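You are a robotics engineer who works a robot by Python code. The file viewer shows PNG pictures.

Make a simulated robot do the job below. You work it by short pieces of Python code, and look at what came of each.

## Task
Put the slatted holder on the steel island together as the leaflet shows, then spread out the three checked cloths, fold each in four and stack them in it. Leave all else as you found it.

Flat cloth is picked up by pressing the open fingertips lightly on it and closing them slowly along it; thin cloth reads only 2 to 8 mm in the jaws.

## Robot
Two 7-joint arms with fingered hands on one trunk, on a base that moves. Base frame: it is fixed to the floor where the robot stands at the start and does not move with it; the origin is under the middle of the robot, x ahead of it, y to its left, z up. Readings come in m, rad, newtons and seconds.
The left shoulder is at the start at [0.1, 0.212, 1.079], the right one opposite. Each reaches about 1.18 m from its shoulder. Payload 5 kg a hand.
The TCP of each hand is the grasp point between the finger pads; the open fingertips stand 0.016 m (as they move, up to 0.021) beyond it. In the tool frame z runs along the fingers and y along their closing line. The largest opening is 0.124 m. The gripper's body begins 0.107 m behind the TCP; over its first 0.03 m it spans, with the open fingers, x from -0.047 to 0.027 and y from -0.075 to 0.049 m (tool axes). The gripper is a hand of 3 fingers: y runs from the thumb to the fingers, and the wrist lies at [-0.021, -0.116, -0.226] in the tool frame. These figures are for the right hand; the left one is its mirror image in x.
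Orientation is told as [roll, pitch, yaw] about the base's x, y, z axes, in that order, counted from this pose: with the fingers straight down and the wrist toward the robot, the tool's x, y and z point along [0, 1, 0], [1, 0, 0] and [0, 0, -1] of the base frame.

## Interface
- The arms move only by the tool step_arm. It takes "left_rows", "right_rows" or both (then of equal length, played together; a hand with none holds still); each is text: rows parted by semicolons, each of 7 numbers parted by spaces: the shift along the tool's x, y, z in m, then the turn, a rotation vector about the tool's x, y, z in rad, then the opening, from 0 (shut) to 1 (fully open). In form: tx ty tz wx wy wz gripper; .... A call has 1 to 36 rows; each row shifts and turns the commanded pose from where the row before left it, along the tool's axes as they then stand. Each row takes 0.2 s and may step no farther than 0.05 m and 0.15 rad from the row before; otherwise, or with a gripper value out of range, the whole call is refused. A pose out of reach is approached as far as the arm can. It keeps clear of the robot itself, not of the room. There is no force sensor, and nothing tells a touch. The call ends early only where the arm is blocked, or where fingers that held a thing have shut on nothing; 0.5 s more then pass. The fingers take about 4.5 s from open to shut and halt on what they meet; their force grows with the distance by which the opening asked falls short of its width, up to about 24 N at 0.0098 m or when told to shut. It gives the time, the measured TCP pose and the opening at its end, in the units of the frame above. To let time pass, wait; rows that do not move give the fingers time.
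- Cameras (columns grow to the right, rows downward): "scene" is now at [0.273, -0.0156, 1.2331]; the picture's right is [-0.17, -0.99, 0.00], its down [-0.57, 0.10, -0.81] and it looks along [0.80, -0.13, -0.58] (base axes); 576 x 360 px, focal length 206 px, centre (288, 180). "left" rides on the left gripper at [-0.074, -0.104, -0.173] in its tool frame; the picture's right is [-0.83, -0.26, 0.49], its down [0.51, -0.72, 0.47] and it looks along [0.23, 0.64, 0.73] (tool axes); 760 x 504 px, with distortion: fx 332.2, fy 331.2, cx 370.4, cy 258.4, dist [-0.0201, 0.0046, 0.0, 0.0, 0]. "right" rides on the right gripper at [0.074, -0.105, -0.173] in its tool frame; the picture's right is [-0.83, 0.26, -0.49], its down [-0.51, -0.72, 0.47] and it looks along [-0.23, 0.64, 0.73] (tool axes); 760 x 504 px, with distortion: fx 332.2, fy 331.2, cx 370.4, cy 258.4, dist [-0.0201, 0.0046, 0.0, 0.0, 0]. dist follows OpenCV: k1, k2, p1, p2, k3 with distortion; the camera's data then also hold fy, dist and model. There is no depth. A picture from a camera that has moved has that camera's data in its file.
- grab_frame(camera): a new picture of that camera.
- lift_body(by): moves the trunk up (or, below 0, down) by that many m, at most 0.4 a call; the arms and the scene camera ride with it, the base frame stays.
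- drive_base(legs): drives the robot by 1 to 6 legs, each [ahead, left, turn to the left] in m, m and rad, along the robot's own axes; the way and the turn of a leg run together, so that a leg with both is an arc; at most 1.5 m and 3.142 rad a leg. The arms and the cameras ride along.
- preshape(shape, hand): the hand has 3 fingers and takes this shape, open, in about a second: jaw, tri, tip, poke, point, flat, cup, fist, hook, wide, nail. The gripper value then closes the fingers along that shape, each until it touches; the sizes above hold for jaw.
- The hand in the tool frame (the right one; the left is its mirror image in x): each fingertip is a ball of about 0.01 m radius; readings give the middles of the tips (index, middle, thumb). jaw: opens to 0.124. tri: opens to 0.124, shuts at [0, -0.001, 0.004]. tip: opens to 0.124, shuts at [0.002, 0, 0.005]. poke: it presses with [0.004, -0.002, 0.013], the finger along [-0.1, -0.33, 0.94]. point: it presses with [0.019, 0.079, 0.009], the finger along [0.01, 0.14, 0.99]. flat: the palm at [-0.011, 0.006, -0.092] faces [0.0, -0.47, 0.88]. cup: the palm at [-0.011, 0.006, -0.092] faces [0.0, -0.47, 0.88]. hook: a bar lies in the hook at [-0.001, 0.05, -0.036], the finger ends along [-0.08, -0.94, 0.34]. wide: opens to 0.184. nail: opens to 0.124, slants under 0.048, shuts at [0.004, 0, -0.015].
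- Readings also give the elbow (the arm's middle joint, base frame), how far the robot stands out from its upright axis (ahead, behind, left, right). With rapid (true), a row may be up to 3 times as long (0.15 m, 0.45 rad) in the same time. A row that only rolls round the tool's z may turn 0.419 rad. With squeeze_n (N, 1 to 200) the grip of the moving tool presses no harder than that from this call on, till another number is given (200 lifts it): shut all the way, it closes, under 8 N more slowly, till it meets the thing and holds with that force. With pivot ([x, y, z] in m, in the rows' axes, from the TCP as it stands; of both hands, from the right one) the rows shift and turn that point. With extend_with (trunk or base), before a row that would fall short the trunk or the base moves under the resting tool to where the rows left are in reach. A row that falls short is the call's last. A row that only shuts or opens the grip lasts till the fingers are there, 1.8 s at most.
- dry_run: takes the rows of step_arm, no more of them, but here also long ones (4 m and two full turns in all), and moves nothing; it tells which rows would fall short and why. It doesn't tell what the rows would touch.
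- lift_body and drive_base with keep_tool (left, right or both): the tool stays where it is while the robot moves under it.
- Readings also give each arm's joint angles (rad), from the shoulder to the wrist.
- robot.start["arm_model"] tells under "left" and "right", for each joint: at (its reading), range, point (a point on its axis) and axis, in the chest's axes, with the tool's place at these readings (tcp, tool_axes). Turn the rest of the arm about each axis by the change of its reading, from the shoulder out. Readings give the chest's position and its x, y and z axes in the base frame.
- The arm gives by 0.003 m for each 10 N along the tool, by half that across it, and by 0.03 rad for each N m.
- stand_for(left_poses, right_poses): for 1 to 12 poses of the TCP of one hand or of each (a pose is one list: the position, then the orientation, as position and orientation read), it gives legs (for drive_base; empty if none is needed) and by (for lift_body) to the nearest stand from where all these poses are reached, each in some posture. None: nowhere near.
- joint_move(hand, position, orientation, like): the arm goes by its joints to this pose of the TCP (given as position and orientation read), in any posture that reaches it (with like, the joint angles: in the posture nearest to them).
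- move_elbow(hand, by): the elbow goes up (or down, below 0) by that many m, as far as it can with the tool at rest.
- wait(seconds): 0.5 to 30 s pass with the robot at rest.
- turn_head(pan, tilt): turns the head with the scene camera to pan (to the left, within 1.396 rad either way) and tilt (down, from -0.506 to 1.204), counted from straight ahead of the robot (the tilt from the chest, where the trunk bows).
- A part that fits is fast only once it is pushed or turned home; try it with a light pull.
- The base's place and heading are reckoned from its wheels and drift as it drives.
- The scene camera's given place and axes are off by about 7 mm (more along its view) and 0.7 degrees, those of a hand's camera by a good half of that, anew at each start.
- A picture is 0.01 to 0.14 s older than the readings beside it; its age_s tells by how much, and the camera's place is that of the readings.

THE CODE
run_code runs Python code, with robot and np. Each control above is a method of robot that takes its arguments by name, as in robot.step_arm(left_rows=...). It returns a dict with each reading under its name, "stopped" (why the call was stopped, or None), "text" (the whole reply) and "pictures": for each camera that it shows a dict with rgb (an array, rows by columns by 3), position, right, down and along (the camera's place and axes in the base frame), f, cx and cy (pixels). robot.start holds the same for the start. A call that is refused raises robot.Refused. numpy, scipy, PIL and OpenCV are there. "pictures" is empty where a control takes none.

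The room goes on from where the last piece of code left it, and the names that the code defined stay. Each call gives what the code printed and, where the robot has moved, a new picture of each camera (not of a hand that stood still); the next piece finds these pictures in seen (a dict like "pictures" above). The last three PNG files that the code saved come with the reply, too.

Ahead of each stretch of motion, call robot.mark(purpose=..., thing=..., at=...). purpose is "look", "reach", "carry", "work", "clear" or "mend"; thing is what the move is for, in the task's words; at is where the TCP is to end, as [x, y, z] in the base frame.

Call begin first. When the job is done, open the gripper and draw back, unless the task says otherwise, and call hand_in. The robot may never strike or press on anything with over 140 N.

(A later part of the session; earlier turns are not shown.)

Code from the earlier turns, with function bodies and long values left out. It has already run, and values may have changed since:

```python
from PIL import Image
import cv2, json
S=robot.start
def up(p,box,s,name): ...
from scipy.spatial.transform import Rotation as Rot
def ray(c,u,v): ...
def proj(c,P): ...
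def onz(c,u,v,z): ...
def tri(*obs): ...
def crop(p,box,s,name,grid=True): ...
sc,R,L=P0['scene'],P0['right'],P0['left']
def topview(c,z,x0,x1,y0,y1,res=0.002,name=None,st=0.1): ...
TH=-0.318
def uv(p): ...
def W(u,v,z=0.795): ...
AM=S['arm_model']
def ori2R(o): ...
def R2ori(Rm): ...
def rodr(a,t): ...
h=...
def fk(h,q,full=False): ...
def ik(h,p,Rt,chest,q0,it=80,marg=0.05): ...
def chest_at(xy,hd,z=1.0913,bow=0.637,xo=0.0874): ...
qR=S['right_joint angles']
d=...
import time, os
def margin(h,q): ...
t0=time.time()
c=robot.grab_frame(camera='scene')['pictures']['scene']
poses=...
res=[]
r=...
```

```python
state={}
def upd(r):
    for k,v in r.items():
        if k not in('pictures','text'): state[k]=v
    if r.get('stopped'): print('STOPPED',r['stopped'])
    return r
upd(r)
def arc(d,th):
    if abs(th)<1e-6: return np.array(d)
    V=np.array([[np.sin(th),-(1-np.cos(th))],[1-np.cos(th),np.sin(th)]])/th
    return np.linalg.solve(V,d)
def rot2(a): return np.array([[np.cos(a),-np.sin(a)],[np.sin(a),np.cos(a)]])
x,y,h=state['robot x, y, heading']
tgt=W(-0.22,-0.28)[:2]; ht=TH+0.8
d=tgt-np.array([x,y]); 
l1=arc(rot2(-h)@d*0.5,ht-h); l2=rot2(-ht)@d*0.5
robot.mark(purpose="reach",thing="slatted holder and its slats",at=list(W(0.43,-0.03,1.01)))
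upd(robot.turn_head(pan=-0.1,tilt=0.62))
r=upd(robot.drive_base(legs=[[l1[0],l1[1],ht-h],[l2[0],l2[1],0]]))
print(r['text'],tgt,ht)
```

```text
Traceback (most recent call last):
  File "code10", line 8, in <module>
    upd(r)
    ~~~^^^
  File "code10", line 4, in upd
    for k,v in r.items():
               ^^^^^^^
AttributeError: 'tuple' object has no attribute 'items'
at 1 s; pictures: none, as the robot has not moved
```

```python
upd(S)
def arc(d,th):
    if abs(th)<1e-6: return np.array(d)
    V=np.array([[np.sin(th),-(1-np.cos(th))],[1-np.cos(th),np.sin(th)]])/th
    return np.linalg.solve(V,d)
def rot2(a): return np.array([[np.cos(a),-np.sin(a)],[np.sin(a),np.cos(a)]])
x,y,h=state['robot x, y, heading']
tgt=W(-0.22,-0.28)[:2]; ht=TH+0.8
d=tgt-np.array([x,y]); 
l1=arc(rot2(-h)@d*0.5,ht-h); l2=rot2(-ht)@d*0.5
robot.mark(purpose="reach",thing="slatted holder and its slats",at=[float(a) for a in W(0.43,-0.03,1.01)])
upd(robot.turn_head(pan=-0.1,tilt=0.62))
r=upd(robot.drive_base(legs=[[float(l1[0]),float(l1[1]),float(ht-h)],[float(l2[0]),float(l2[1]),0]]))
print(r['text'],tgt,ht)
```

```text
t: 8.1
left_position: [0.7432, 0.1206, 0.9555]
left_orientation: [0.002, -0.005, 0.492]
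left_opening: 0.1237
left_shape: jaw
left_fingertips: [[-0.0091, 0.0711, 0.0033], [0.0165, 0.0722, 0.005], [0.0006, -0.0714, 0.0026]]
left_joint angles: [1.504, 1.035, -0.452, 2.407, 1.07, -1.831, 0.951]
left_elbow: [0.3307, 0.301, 0.9369]
right_position: [1.0303, -0.3763, 1.0155]
right_orientation: [-0.003, 0.005, 0.494]
right_opening: 0.1237
right_shape: jaw
right_fingertips: [[0.0086, 0.0711, 0.0043], [-0.016, 0.0722, 0.0055], [0.0, -0.0719, 0.0021]]
right_joint angles: [1.635, 1.124, -0.456, 2.283, -1.932, 1.794, -2.297]
right_elbow: [0.908, -0.8098, 0.9872]
trunk travel left (down, up): [-0.268, 0.296]
robot x, y, heading: [0.3363, -0.3912, 0.492]
stands out: [0.71, 0.3, 0.71, 0.73]
chest position: [0.4139, -0.3517, 1.0913]
chest axes: [[0.7097, 0.378, -0.5945], [-0.4705, 0.8824, -0.0007], [0.5243, 0.2802, 0.8041]]
head pan, tilt: [-0.098, 0.621] [ 0.3385 -0.4002] 0.48200000000000004
at 8 s; pictures: scene, right, left
```

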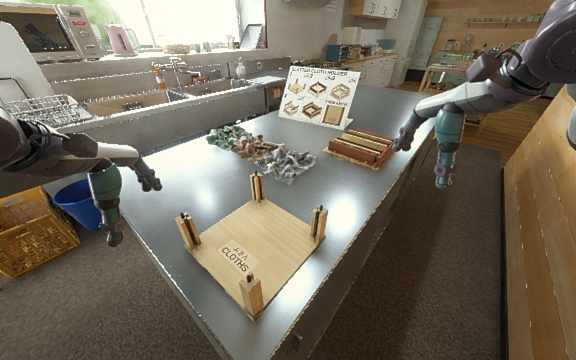

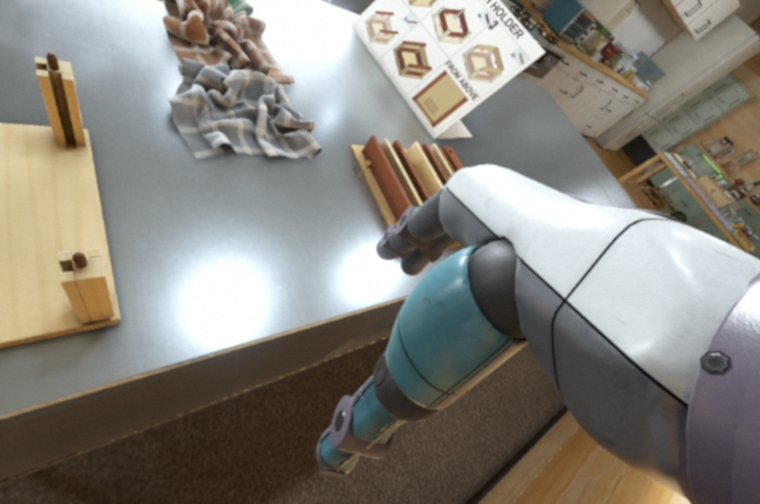

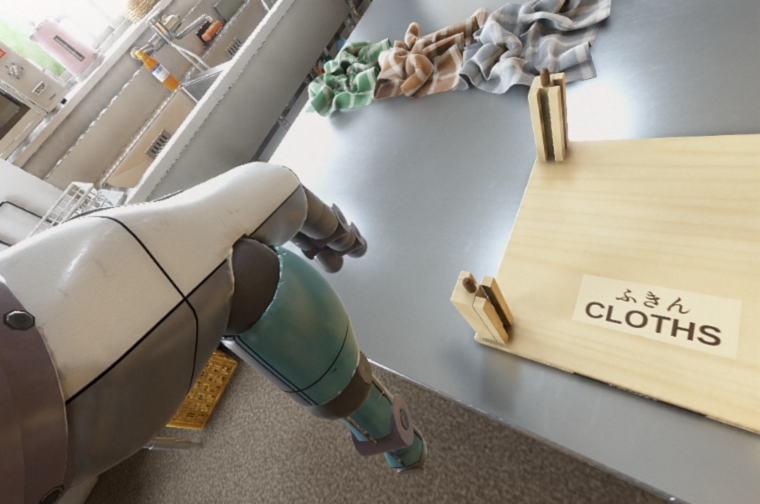

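```python
P1=dict(seen)
def quad(p,pts,w,h,name):
    M=cv2.getPerspectiveTransform(np.float32(pts),np.float32([[0,0],[w,0],[w,h],[0,h]]))
    im=cv2.warpPerspective(p['rgb'],M,(w,h),flags=cv2.INTER_CUBIC); Image.fromarray(im).save(name); return im
quad(P1['right'],[(420,-62),(546,50),(434,139),(352,26)],1300,980,'a.png')
crop(P1['scene'],(315,115,405,180),12,'b.png')
crop(P1['right'],(340,120,480,240),8,'c.png')
```

```text
at 8 s; pictures: a.png, b.png, c.png
```

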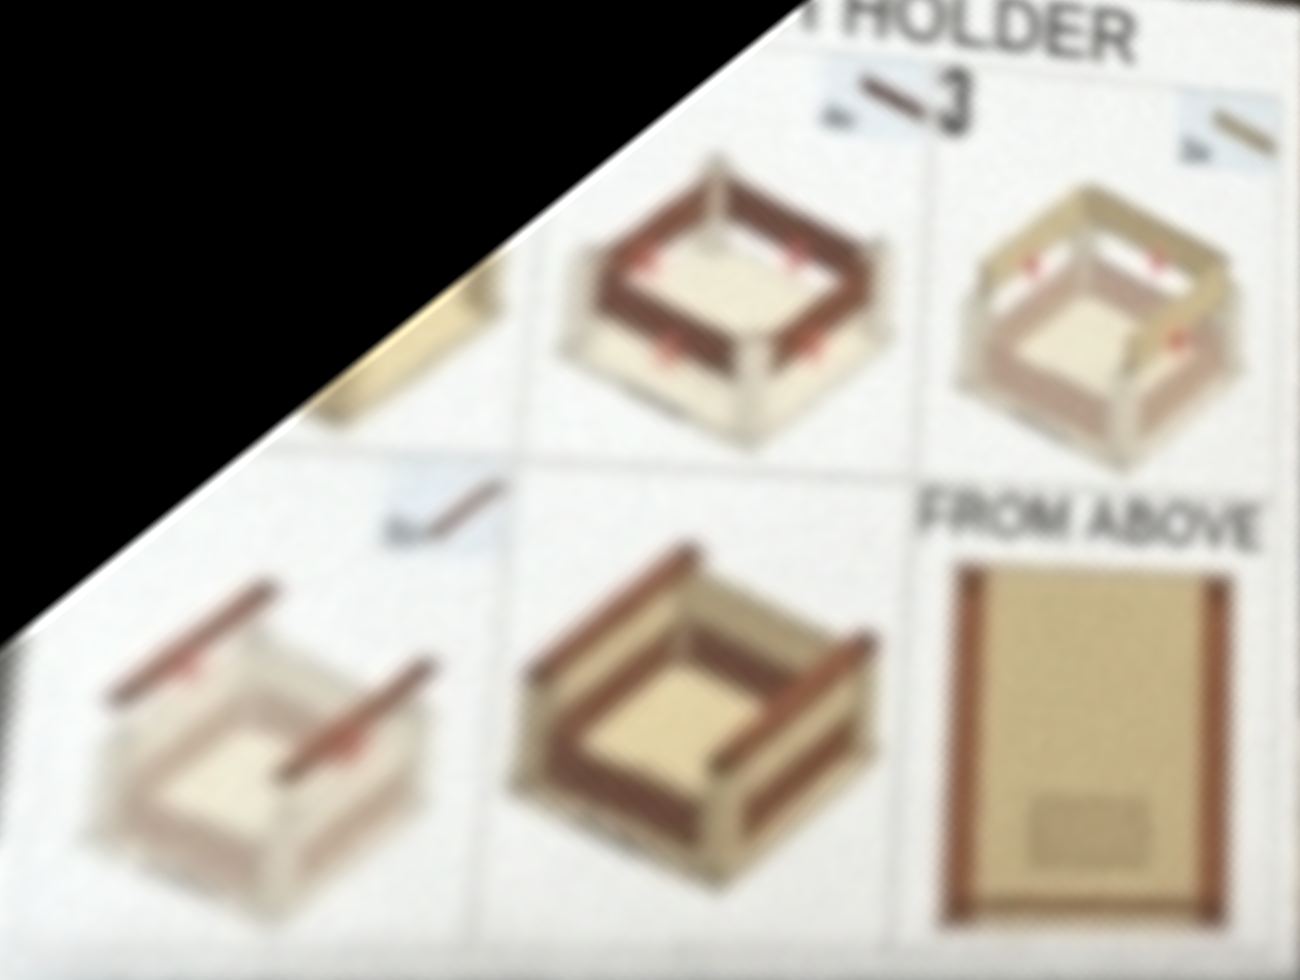

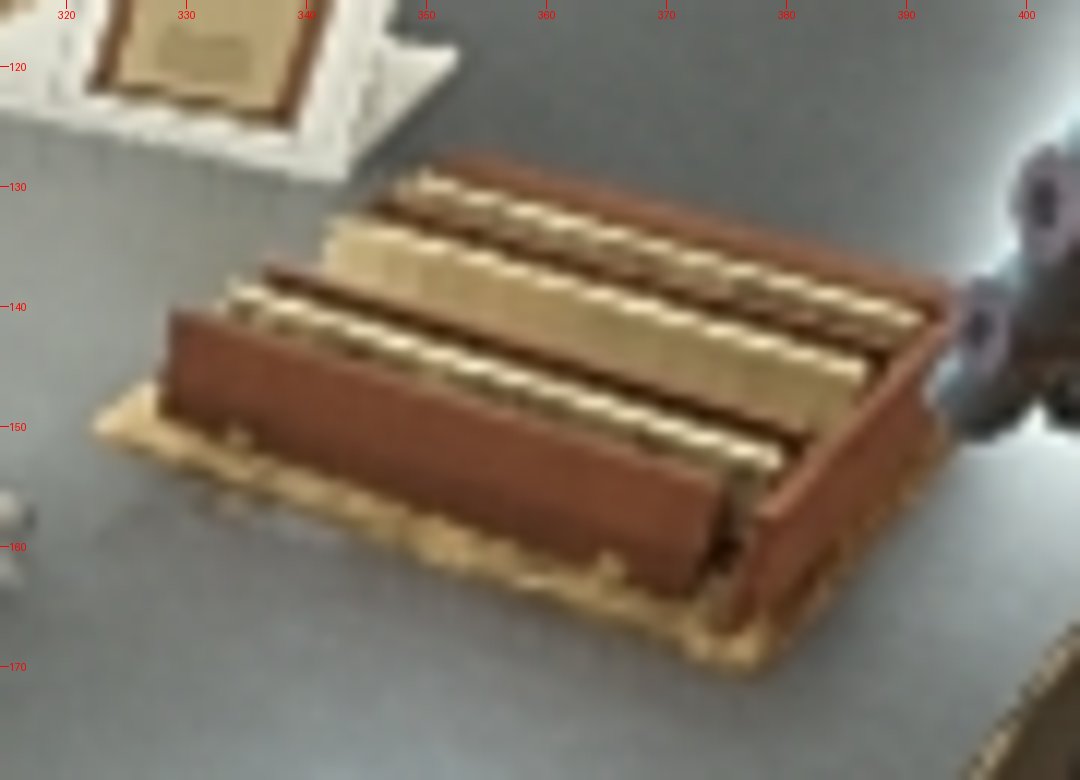

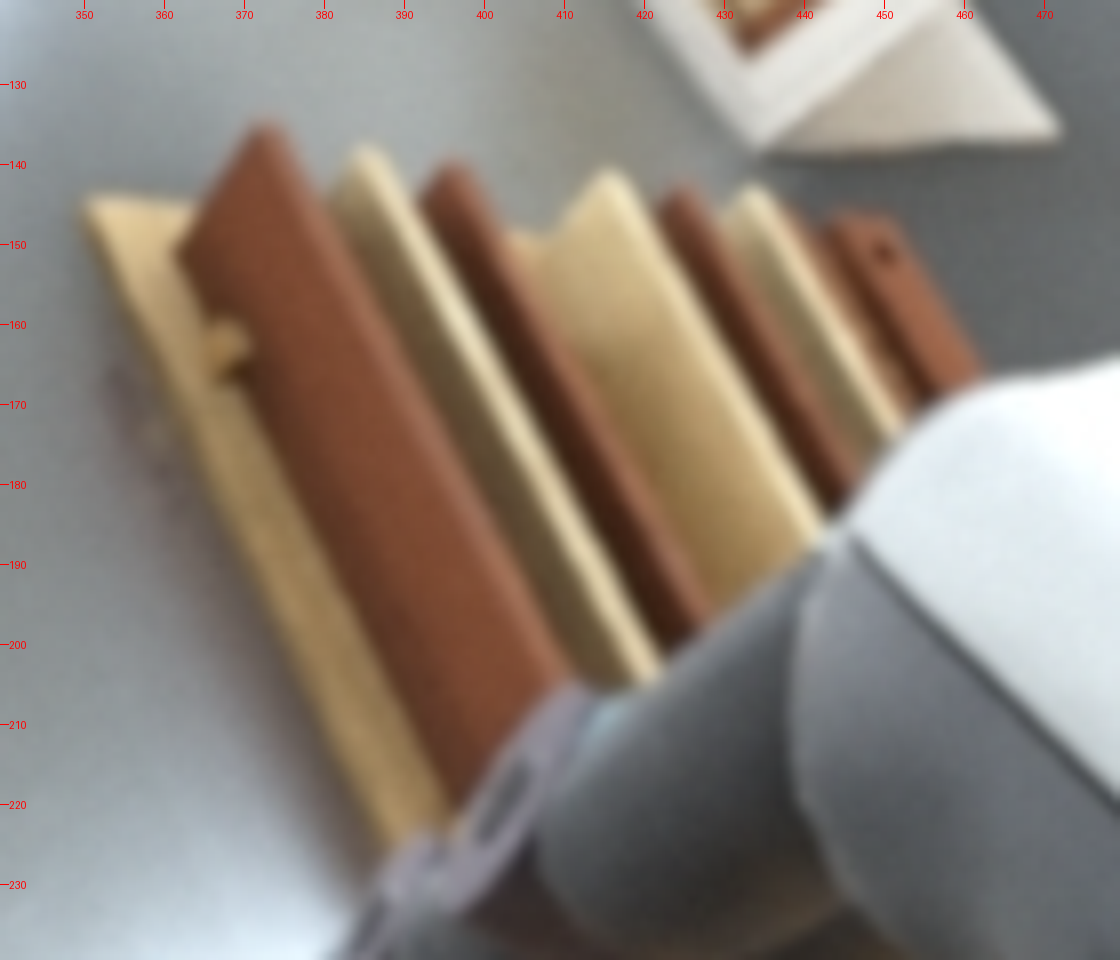

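```python
s1,R1,L1=P1['scene'],P1['right'],P1['left']
def uvz(p): return np.r_[uv(p),p[2]]
for n,o in dict(d1=((s1,329,140.5),(R1,372,135)),l1=((s1,334,138),(R1,385,138)),d2=((s1,337,136.5),(R1,396,139.5)),l2=((s1,343,132.5),(R1,415.5,141)),l3=((s1,350,129),(R1,434,143)),rk=((s1,322,150),(R1,350,145))).items():
    p,e=tri(*o); print(n,uvz(p),e)
for (u,v) in [(374,155),(378,157),(394,140),(378,170)]: print(uvz(onz(s1,u,v,0.86)),uvz(onz(s1,u,v,0.80)))

def pose(h): return np.array(state[h+'_position']),ori2R(state[h+'_orientation'])
def RY(yaw,pitch=0,roll=0): return ori2R([roll,pitch,yaw])
cmd={h:list(pose(h))+[1.0] for h in('left','right')}
def resync(h=None):
    for k in ([h] if h else ['left','right']):
        cmd[k][0],cmd[k][1]=pose(k)
def path(start,wps,blend=0.04):
    """wps: list of dict(p,R,g,v); returns dense list of (t,p,R,g) in units of rows"""
    pts=[start]; ts=[0.]
    for w in wps:
        p0,Ra,g0=pts[-1]
        p=np.array(w.get('p',p0),float); Rb=w.get('R',Ra); g=w.get('g',g0)
        ang=np.linalg.norm(Rot.from_matrix(Ra.T@Rb).as_rotvec())
        n=max(np.linalg.norm(p-p0)/w.get('v',0.04),ang/w.get('w',0.12),w.get('n',0),1e-3)
        pts.append((p,Rb,g)); ts.append(ts[-1]+n)
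    return pts,np.array(ts)
def sample(pts,ts,t):
    t=min(max(t,0),ts[-1]); i=min(np.searchsorted(ts,t,side='right')-1,len(ts)-2); a=(t-ts[i])/(ts[i+1]-ts[i])
    p0,Ra,g0=pts[i];p1,Rb,g1=pts[i+1]
    return p0+a*(p1-p0),Ra@Rot.from_rotvec(a*Rot.from_matrix(Ra.T@Rb).as_rotvec()).as_matrix(),g0+a*(g1-g0)
def plan(h,wps,N=None,smooth=True):
    pts,ts=path(tuple(cmd[h]),wps)
    if N is None: N=int(np.ceil(ts[-1]-1e-6)) or 1
    seq=[sample(pts,ts,ts[-1]*k/N) for k in range(N+1)]
    if smooth and N>=4:
        Pp=np.array([s[0] for s in seq]); Q=Pp.copy(); Q[1:-1]=0.25*Pp[:-2]+0.5*Pp[1:-1]+0.25*Pp[2:]
        seq=[(Q[i],s[1],s[2]) for i,s in enumerate(seq)]
    return seq
def rows(seq):
    out=[]
    for (p0,Ra,_),(p1,Rb,g) in zip(seq[:-1],seq[1:]):
        out.append(' '.join('%.5f'%a for a in np.r_[Ra.T@(p1-p0),Rot.from_matrix(Ra.T@Rb).as_rotvec(),np.clip(g,0,1)]))
    return out
def show(h):
    p,Rm=pose(h); print(h,'t',state['t'],'p',p,'uv',uv(p),'ori',np.array(state[h+'_orientation']),'open',state[h+'_opening'],'err',(p-cmd[h][0]),'aerr',Rot.from_matrix(Rm@cmd[h][1].T).as_rotvec(),'q',state[h+'_joint angles'])
def go(right=None,left=None,dry=False,smooth=True,**kw):
    W_={h:w for h,w in(('right',right),('left',left)) if w}
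    N=max(len(plan(h,w))-1 for h,w in W_.items())
    seqs={h:plan(h,w,N,smooth) for h,w in W_.items()}
    rs={h:rows(s) for h,s in seqs.items()}
    if dry:
        r=robot.dry_run(**{h+'_rows':';'.join(v[:36]) for h,v in rs.items()}); print(N,r['text']); return r
    for i in range(0,N,36):
        r=upd(robot.step_arm(**{h+'_rows':';'.join(v[i:i+36]) for h,v in rs.items()},**kw))
        for h in seqs: cmd[h]=list(seqs[h][min(i+36,N)])
        if r.get('stopped'): print(r['text']); break
    for h in seqs: show(h)
    return r
def mark(purpose,thing,at): robot.mark(purpose=purpose,thing=thing,at=[round(float(a),4) for a in at])
def snap(cam): return robot.grab_frame(camera=cam)['pictures'][cam]
go(right=[dict(p=W(0.63,0.04,0.98),R=RY(TH),g=0.4)],dry=True)
```

```text
d1 [0.7006 0.3118 0.8591] [0.004, 0.004]
l1 [0.7202 0.3    0.8669] [0.0044, 0.0044]
d2 [0.7524 0.3036 0.8626] [0.0038, 0.0038]
l2 [0.7995 0.3008 0.8671] [0.0037, 0.0037]
l3 [0.8334 0.2866 0.8784] [0.0022, 0.0022]
rk [0.6863 0.3316 0.8123] [0.0049, 0.0049]
[0.7045 0.1204 0.86  ] [0.8219 0.1526 0.8   ]
[0.6991 0.1032 0.86  ] [0.8157 0.1326 0.8   ]
[0.8914 0.1078 0.86  ] [1.0388 0.138  0.8   ]
[0.6111 0.0693 0.86  ] [0.7135 0.0933 0.8   ]
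7 every row is in reach
right fingertips at the last pose, as now bent (base frame): [[1.317, -0.376, 0.975], [1.31, -0.4, 0.974], [1.178, -0.34, 0.977]]
at 8 s; pictures: scene
```

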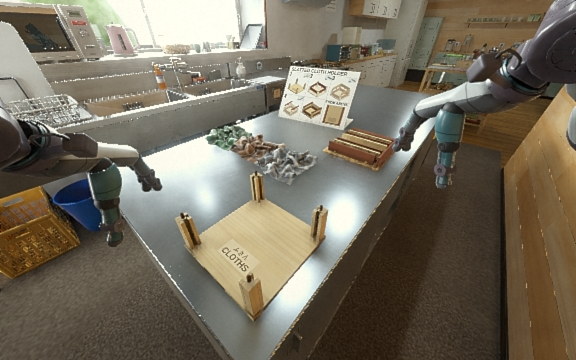

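```python
mark("reach","dark slat",W(0.67,0.06,0.96))
r=go(right=[dict(p=W(0.67,0.06,0.96),R=RY(TH),g=0.35)])
print(state['right_fingertips'])
P2=dict(r['pictures'])
c=snap('right'); P2['right']=c
crop(c,(180,40,480,300),4,'a.png')
```

```text
right t 10.6 p [ 1.2915 -0.3548  0.9592] uv [0.671  0.0611] ori [ 0.002  0.003 -0.316] open 0.0447 err [ 0.0013  0.0007 -0.0008] aerr [0.0028 0.0022 0.002 ] q [1.97, 0.908, -1.004, 1.632, -2.363, 1.813, -1.888]
[[0.0079, 0.0315, 0.0044], [-0.0146, 0.0319, 0.0045], [-0.0002, -0.0338, 0.0026]]
at 11 s; pictures: scene, right, a.png
```

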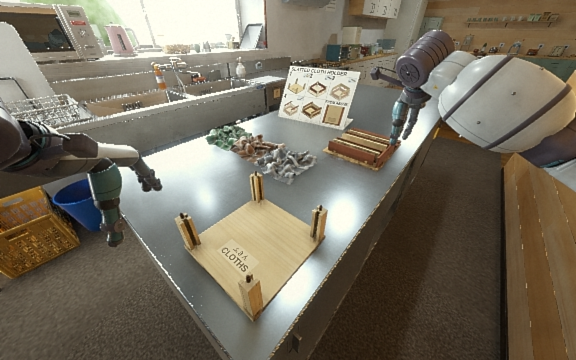

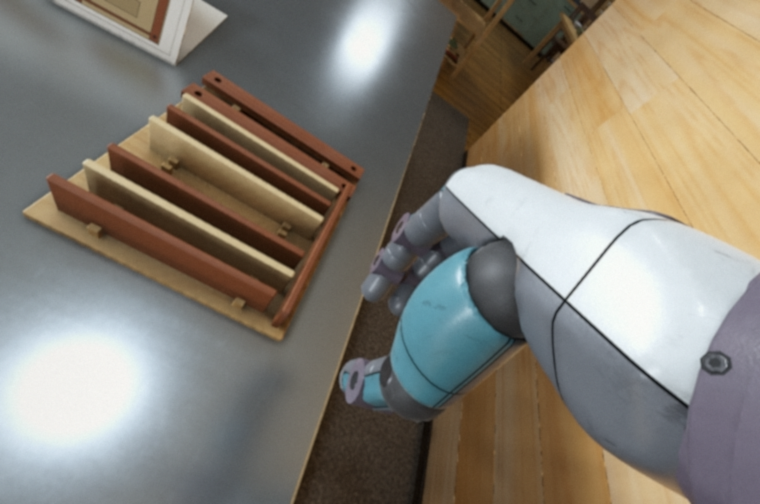

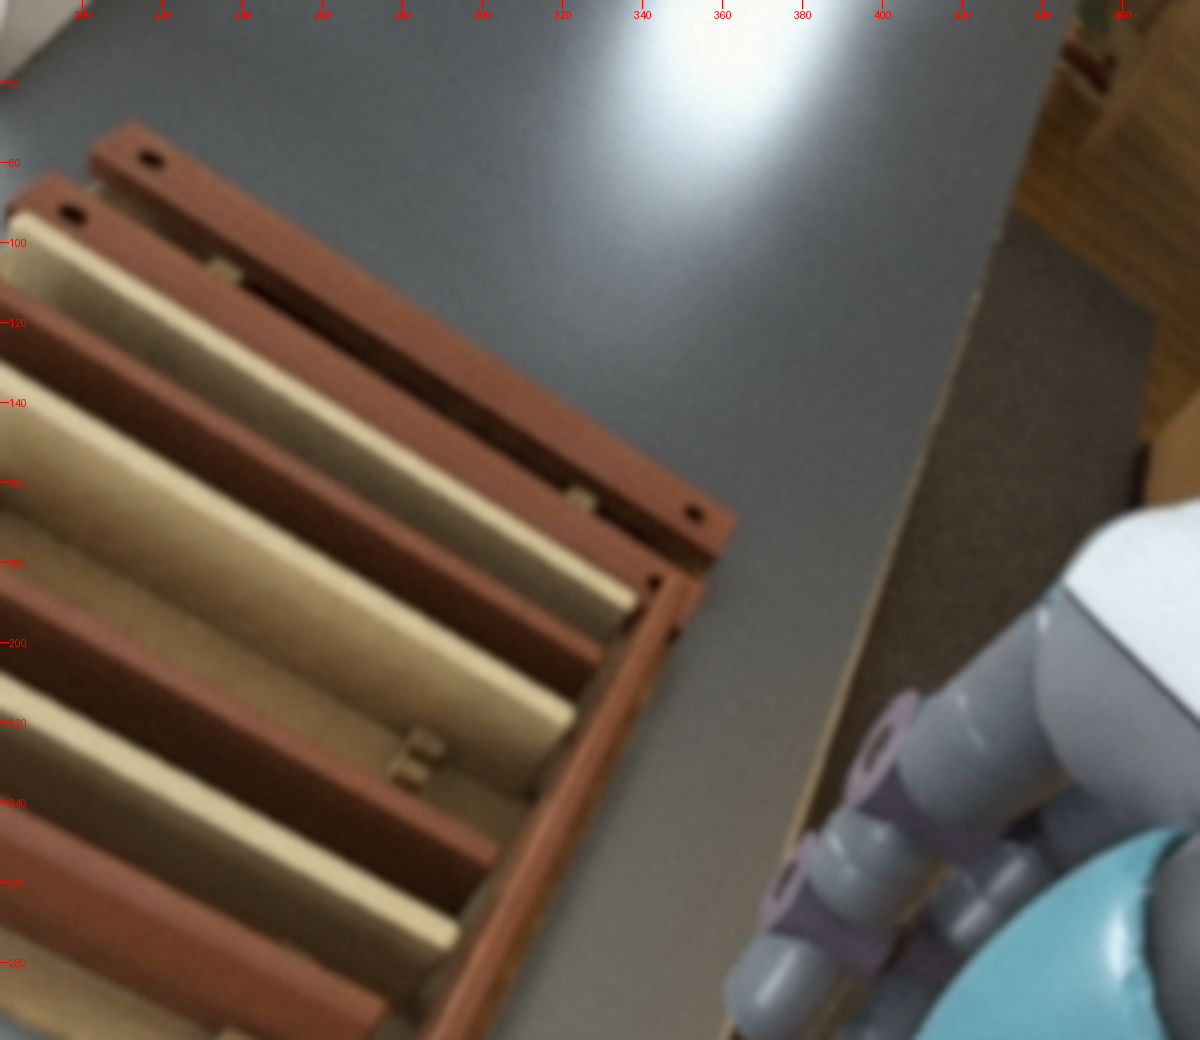

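```python
R2=P2['right']
crop(R2,(10,60,230,260),6,'a.png')
crop(R2,(220,150,380,350),6,'b.png')
crop(R1,(340,120,480,240),8,'c.png')
```

```text
at 11 s; pictures: a.png, b.png, c.png
```

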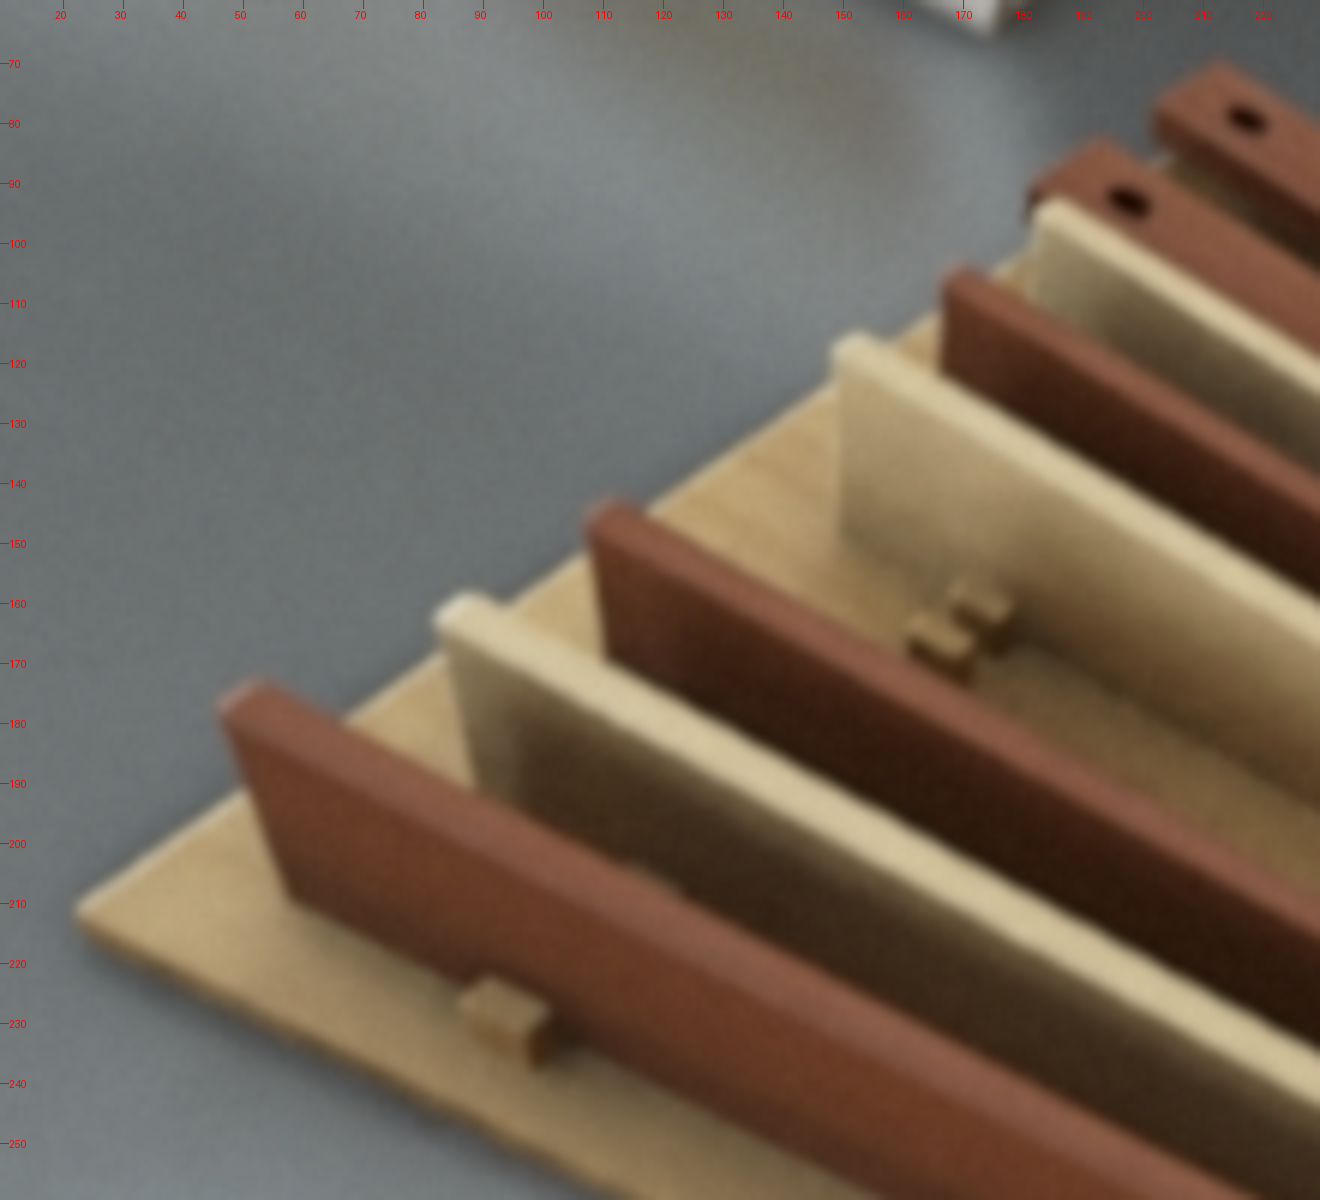

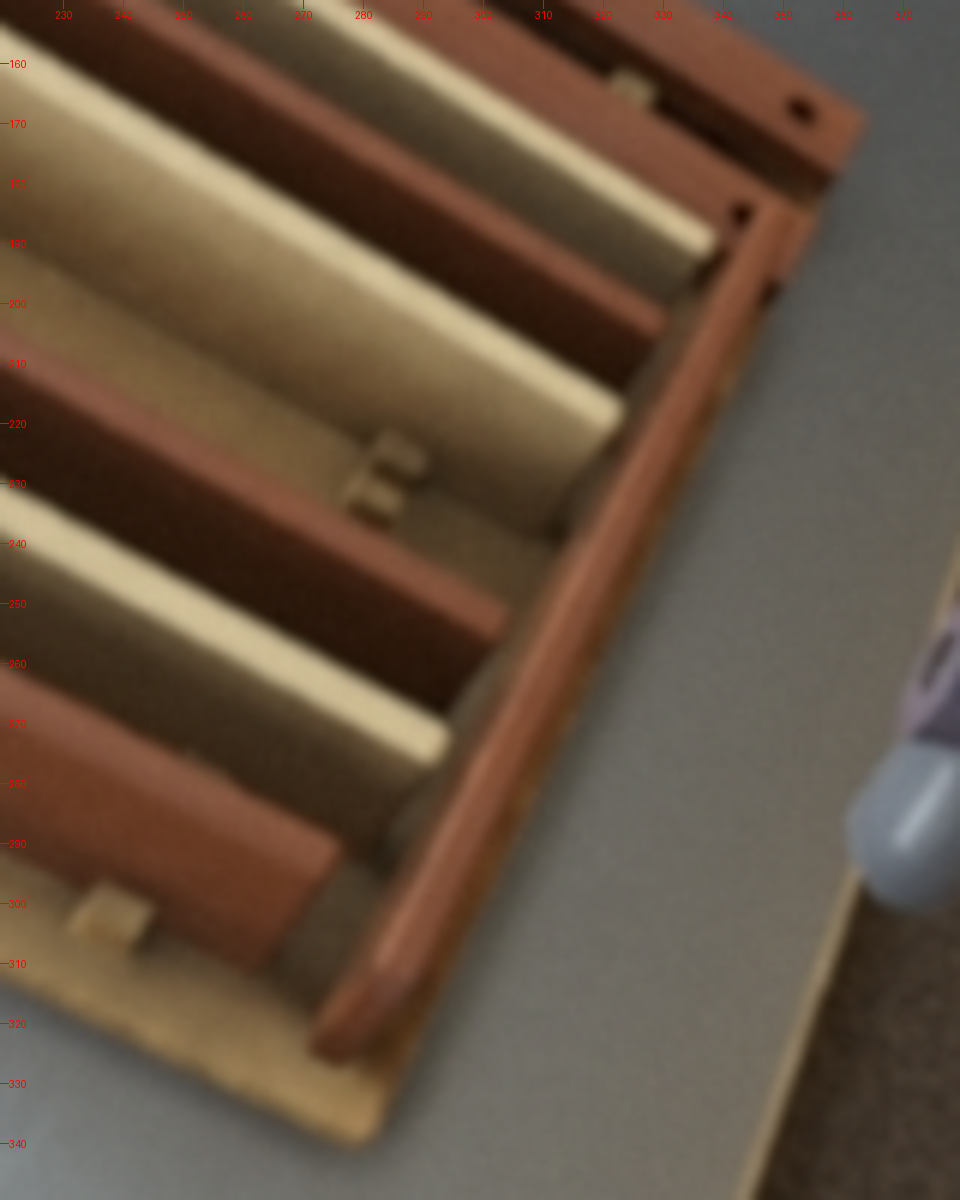

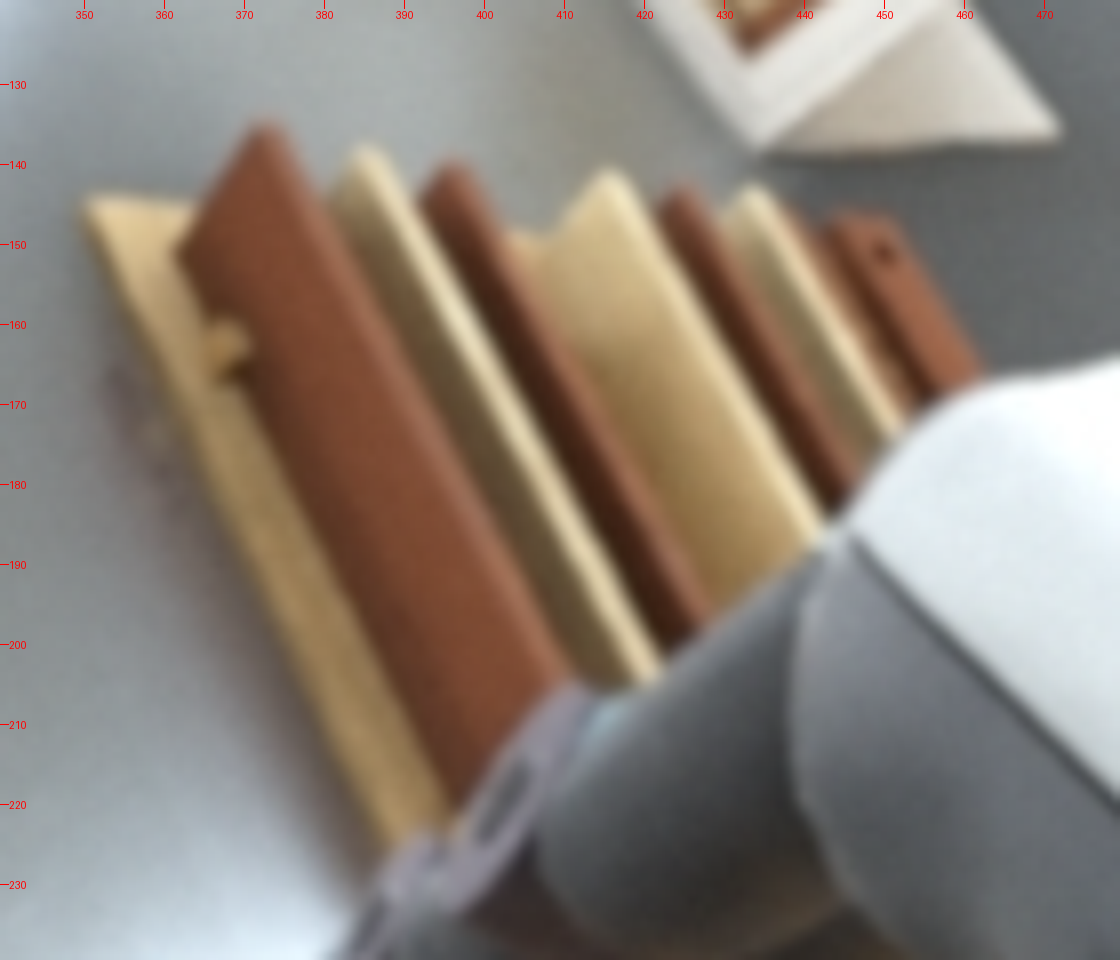

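```python
for n,o in dict(d1=((R2,49.5,175),(R1,372.5,135.3)),d1b=((R2,57.8,209),(R1,361.3,151)),l1=((R2,84.5,160.5),(R1,385.5,138)),d2=((R2,109.5,144.3),(R1,396.5,139.5)),l2=((R2,150.3,116.5),(R1,415.7,141)),d3=((R2,168.5,105),(R1,425,142.7)),l3=((R2,184,94),(R1,434,143)),hole=((R2,217.3,79.3),(R1,450,151)),rk=((R2,22.3,211),(R1,350,145)),lf=((R2,174,65),(R1,434.3,138.7))).items():
    p,e=tri(*o); print(n,uvz(p),e)
p,Rm=pose('right')
print(proj(R2,[p+Rm@np.array(f) for f in state['right_fingertips']]))
crop(R2,(320,240,440,420),6,'a.png')
for z in (0.85,0.855,0.86):
  print(z)
  for n,a,b in [('d1',(49.5,175),(276,293)),('l1',(84.5,160.5),(293.3,274.5)),('d2',(109.5,144.3),(303.5,254)),('l2',(150.3,116.5),(323,219)),('d3',(168.5,105),(330,204.5)),('l3',(184,94),(338.5,190.5)),('dx',(284.5,313),(349.5,183))]:
    A=uv(onz(R2,*a,z));B=uv(onz(R2,*b,z)); print(n,A,B,(A+B)/2,np.linalg.norm(A-B),np.arctan2(*(A-B)[::-1]))
```

```text
d1 [0.7167 0.3236 0.8429] [0.0003, 0.0003]
d1b [0.7113 0.3198 0.8045] [0.0004, 0.0004]
l1 [0.7419 0.3153 0.8473] [0.0, 0.0]
d2 [0.7695 0.3146 0.8478] [0.0002, 0.0002]
l2 [0.823  0.3151 0.8491] [0.0004, 0.0004]
d3 [0.8526 0.3156 0.8474] [0.0001, 0.0001]
l3 [0.8764 0.314  0.8511] [0.0001, 0.0001]
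hole [0.9646 0.3233 0.8249] [0.0, 0.0]
rk [0.6979 0.3405 0.7969] [0.0001, 0.0001]
lf [0.966  0.3823 0.8041] [0.0009, 0.0009]
[[373.7264 285.4612]
 [399.759  300.3229]
 [358.0684 378.228 ]]
0.85
d1 [0.713  0.3191] [0.7168 0.1198] [0.7149 0.2195] 0.19935161773701437 1.5898077946990783
l1 [0.7403 0.3136] [0.7433 0.1141] [0.7418 0.2138] 0.19957110010108373 1.5860014055426257
d2 [0.7678 0.3134] [0.7709 0.115 ] [0.7694 0.2142] 0.19844430870341415 1.5863021781065212
l2 [0.8225 0.3142] [0.8271 0.1148] [0.8248 0.2145] 0.19946597074262487 1.5939245137268498
d3 [0.85   0.3139] [0.853  0.1158] [0.8515 0.2149] 0.19808968348426484 1.5858244154452918
l3 [0.8775 0.3147] [0.882  0.1151] [0.8797 0.2149] 0.19971655003923058 1.5929853766775837
dx [0.7031 0.1044] [0.9057 0.1074] [0.8044 0.1059] 0.20260313558726076 -3.1267227651571154
0.855
d1 [0.7104 0.3159] [0.7141 0.1201] [0.7122 0.218 ] 0.1958344755751053 1.589807794699078
l1 [0.7372 0.3104] [0.7402 0.1144] [0.7387 0.2124] 0.1960500856321162 1.5860014055426257
d2 [0.7643 0.3103] [0.7673 0.1153] [0.7658 0.2128] 0.19494317411090506 1.5863021781065216
l2 [0.818 0.311] [0.8225 0.1152] [0.8202 0.2131] 0.19594681106120948 1.59392451372685
d3 [0.845  0.3107] [0.8479 0.1162] [0.8465 0.2135] 0.19459480551171265 1.5858244154452912
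l3 [0.8721 0.3116] [0.8764 0.1154] [0.8742 0.2135] 0.19619296941045106 1.5929853766775826
dx [0.7007 0.1049] [0.8997 0.1079] [0.8002 0.1064] 0.1990286271965185 -3.1267227651571154
0.86
d1 [0.7078 0.3126] [0.7115 0.1203] [0.7096 0.2165] 0.19231733341319598 1.5898077946990792
l1 [0.7342 0.3073] [0.7371 0.1148] [0.7357 0.211 ] 0.19252907116314857 1.5860014055426246
d2 [0.7607 0.3071] [0.7637 0.1157] [0.7622 0.2114] 0.191442039518396 1.5863021781065227
l2 [0.8134 0.3079] [0.8179 0.1155] [0.8157 0.2117] 0.19242765137979412 1.5939245137268496
d3 [0.84   0.3076] [0.8429 0.1165] [0.8415 0.212 ] 0.19109992753916027 1.5858244154452916
l3 [0.8666 0.3084] [0.8708 0.1157] [0.8687 0.2121] 0.19266938878167134 1.5929853766775823
dx [0.6983 0.1054] [0.8937 0.1083] [0.796  0.1069] 0.1954541188057767 -3.1267227651571154
at 11 s; pictures: a.png
```

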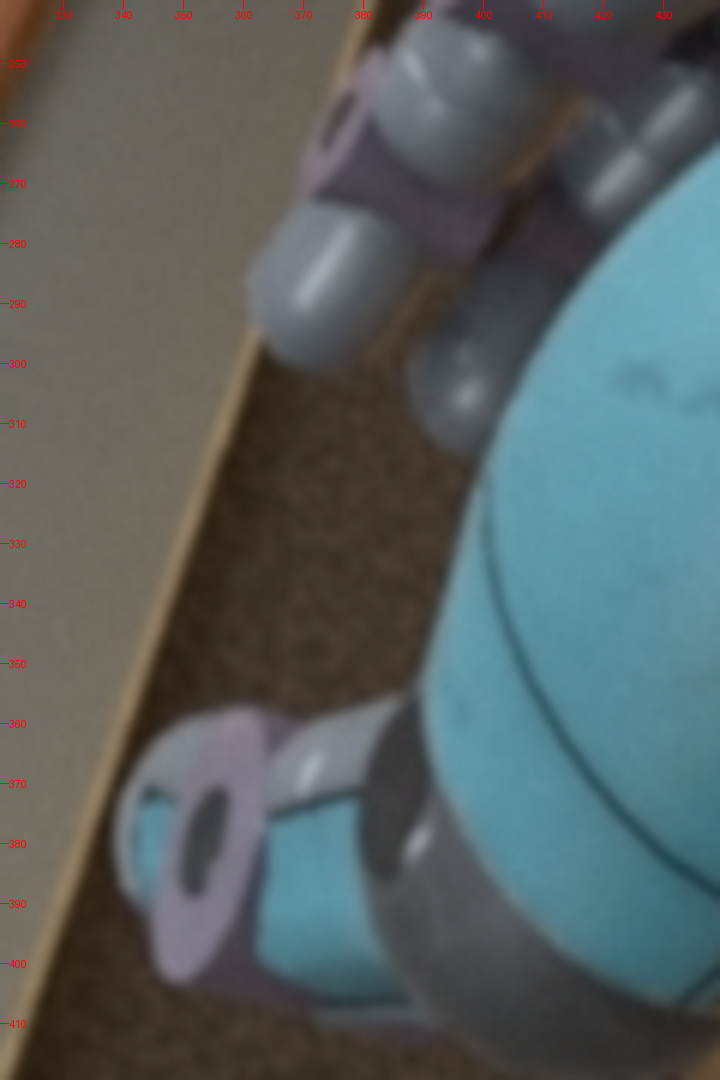

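```python
YR=TH+0.017
mark("reach","dark slat",W(0.7125,0.218,0.845))
r=go(right=[dict(p=W(0.70,0.19,0.93),R=RY(YR),g=0.13),dict(p=W(0.7125,0.218,0.88),v=0.025)])
print(state['right_fingertips'])
R3=snap('right')
crop(R3,(130,130,480,440),4,'a.png')
```

```text
right t 12.3 p [ 1.3811 -0.2189  0.8794] uv [0.7137 0.2182] ori [ 0.     0.002 -0.306] open 0.0179 err [ 0.0012 -0.0002 -0.0006] aerr [ 0.0006  0.0019 -0.005 ] q [2.004, 0.588, -1.117, 1.173, -2.484, 1.607, -1.925]
[[0.0092, 0.0138, 0.0045], [-0.0162, 0.0169, 0.0045], [0.0013, -0.0134, 0.0007]]
at 12 s; pictures: scene, right, a.png
```

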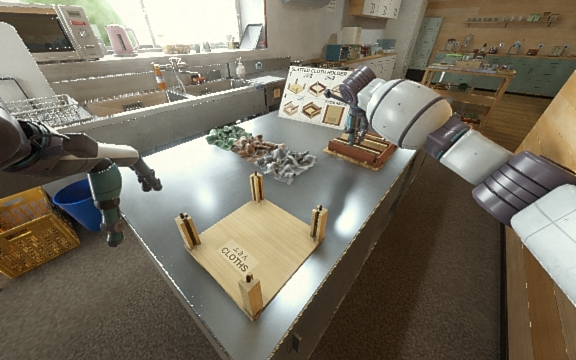

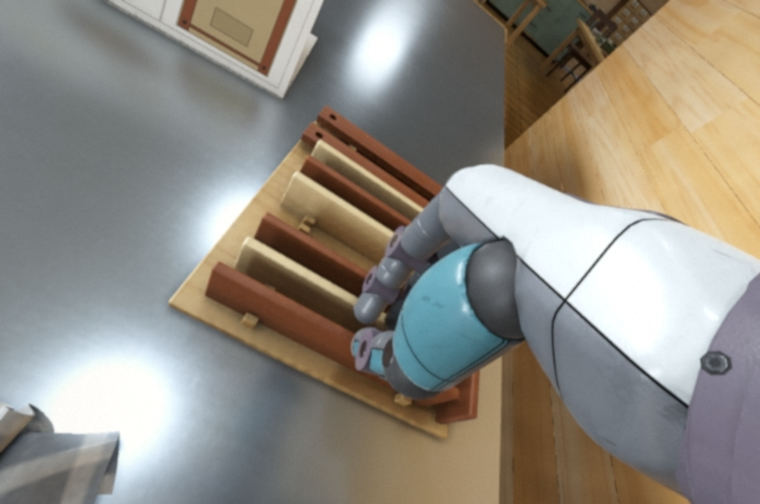

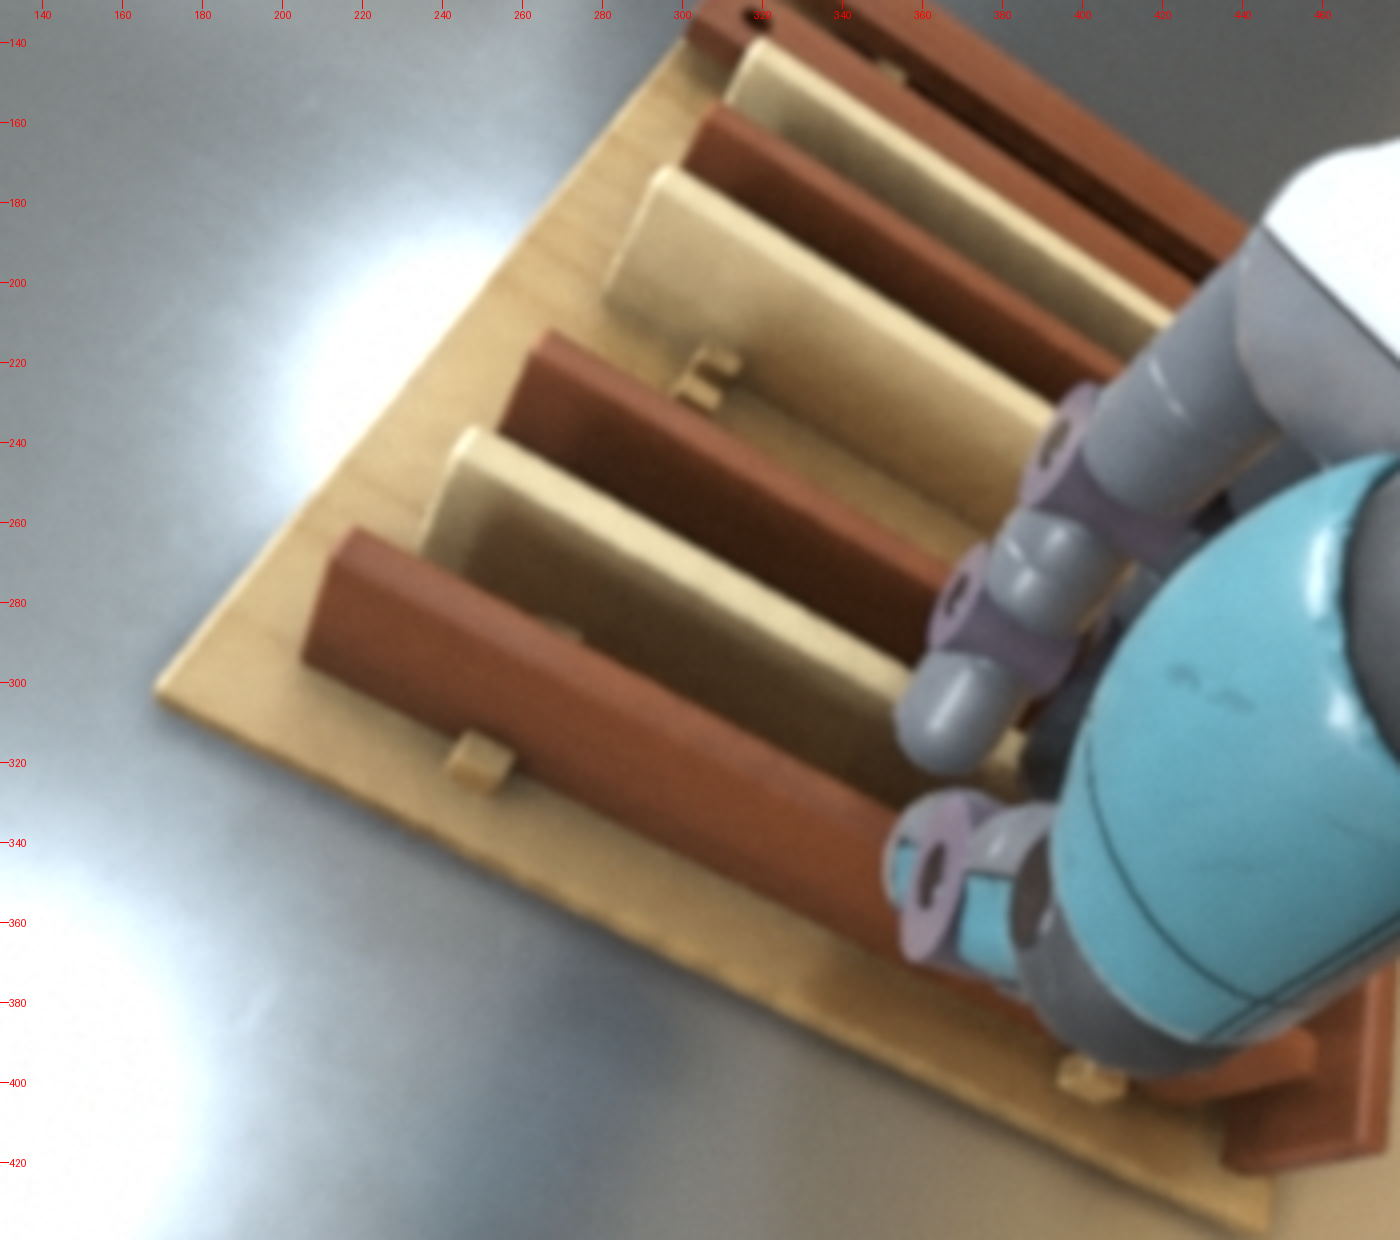

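```python
g=robot.grab_frame(camera='right'); print(g['text']); 
for n,o in dict(d1=((R2,49.5,175),(R3,215.5,264.5)),d1b=((R2,57.8,209),(R3,204.8,294)),d1r=((R2,276,293),(R3,457,392)),l1=((R2,84.5,160.5),(R3,245,239)),d2=((R2,109.5,144.3),(R3,264,214)),l2=((R2,150.3,116.5),(R3,293.5,173)),d3=((R2,168.5,105),(R3,307,156.3)),l3=((R2,184,94),(R3,318,140.5)),rk=((R2,22.3,211),(R3,168,301.5)),dx=((R2,284.5,313),(R3,472,417))).items():
    p,e=tri(*o); print(n,uvz(p),e)
p,Rm=pose('right')
print(proj(R3,[p+Rm@np.array(f) for f in state['right_fingertips']]))
```

```text
taken
d1 [0.7168 0.3236 0.8432] [0.0003, 0.0003]
d1b [0.7142 0.3238 0.7983] [0.0004, 0.0004]
d1r [0.7198 0.1195 0.8446] [0.0002, 0.0002]
l1 [0.7455 0.3186 0.8425] [0.0006, 0.0006]
d2 [0.774  0.3186 0.8423] [0.0006, 0.0006]
l2 [0.8306 0.3198 0.8419] [0.0007, 0.0007]
d3 [0.8585 0.3192 0.8426] [0.0008, 0.0008]
l3 [0.8864 0.3198 0.8433] [0.0011, 0.0011]
rk [0.6981 0.3412 0.7961] [0.0001, 0.0001]
dx [0.7057 0.1039 0.8461] [0.0007, 0.0007]
[[364.9432 305.3376]
 [396.8393 319.0775]
 [366.5491 345.1088]]
at 12 s; pictures: none, as the robot has not moved
```

```python
r=go(right=[dict(p=W(0.7172,0.2215,0.86),R=RY(YR+0.002),g=0.13,v=0.015),dict(p=W(0.7172,0.2215,0.838),v=0.008)])
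print(state['right_fingertips'])
R4=snap('right')
crop(R4,(130,130,480,440),4,'a.png')
```

```text
right t 13.8 p [ 1.3865 -0.2167  0.8533] uv [0.7181 0.222 ] ori [ 0.    -0.028 -0.305] open 0.0153 err [0.001  0.0002 0.0153] aerr [-0.0083 -0.0267 -0.006 ] q [1.969, 0.578, -1.121, 1.157, -2.529, 1.566, -1.909]
[[0.0079, 0.0183, 0.0041], [-0.0156, 0.014, 0.0033], [0.0004, -0.0202, 0.0041]]
at 14 s; pictures: scene, right, a.png
```

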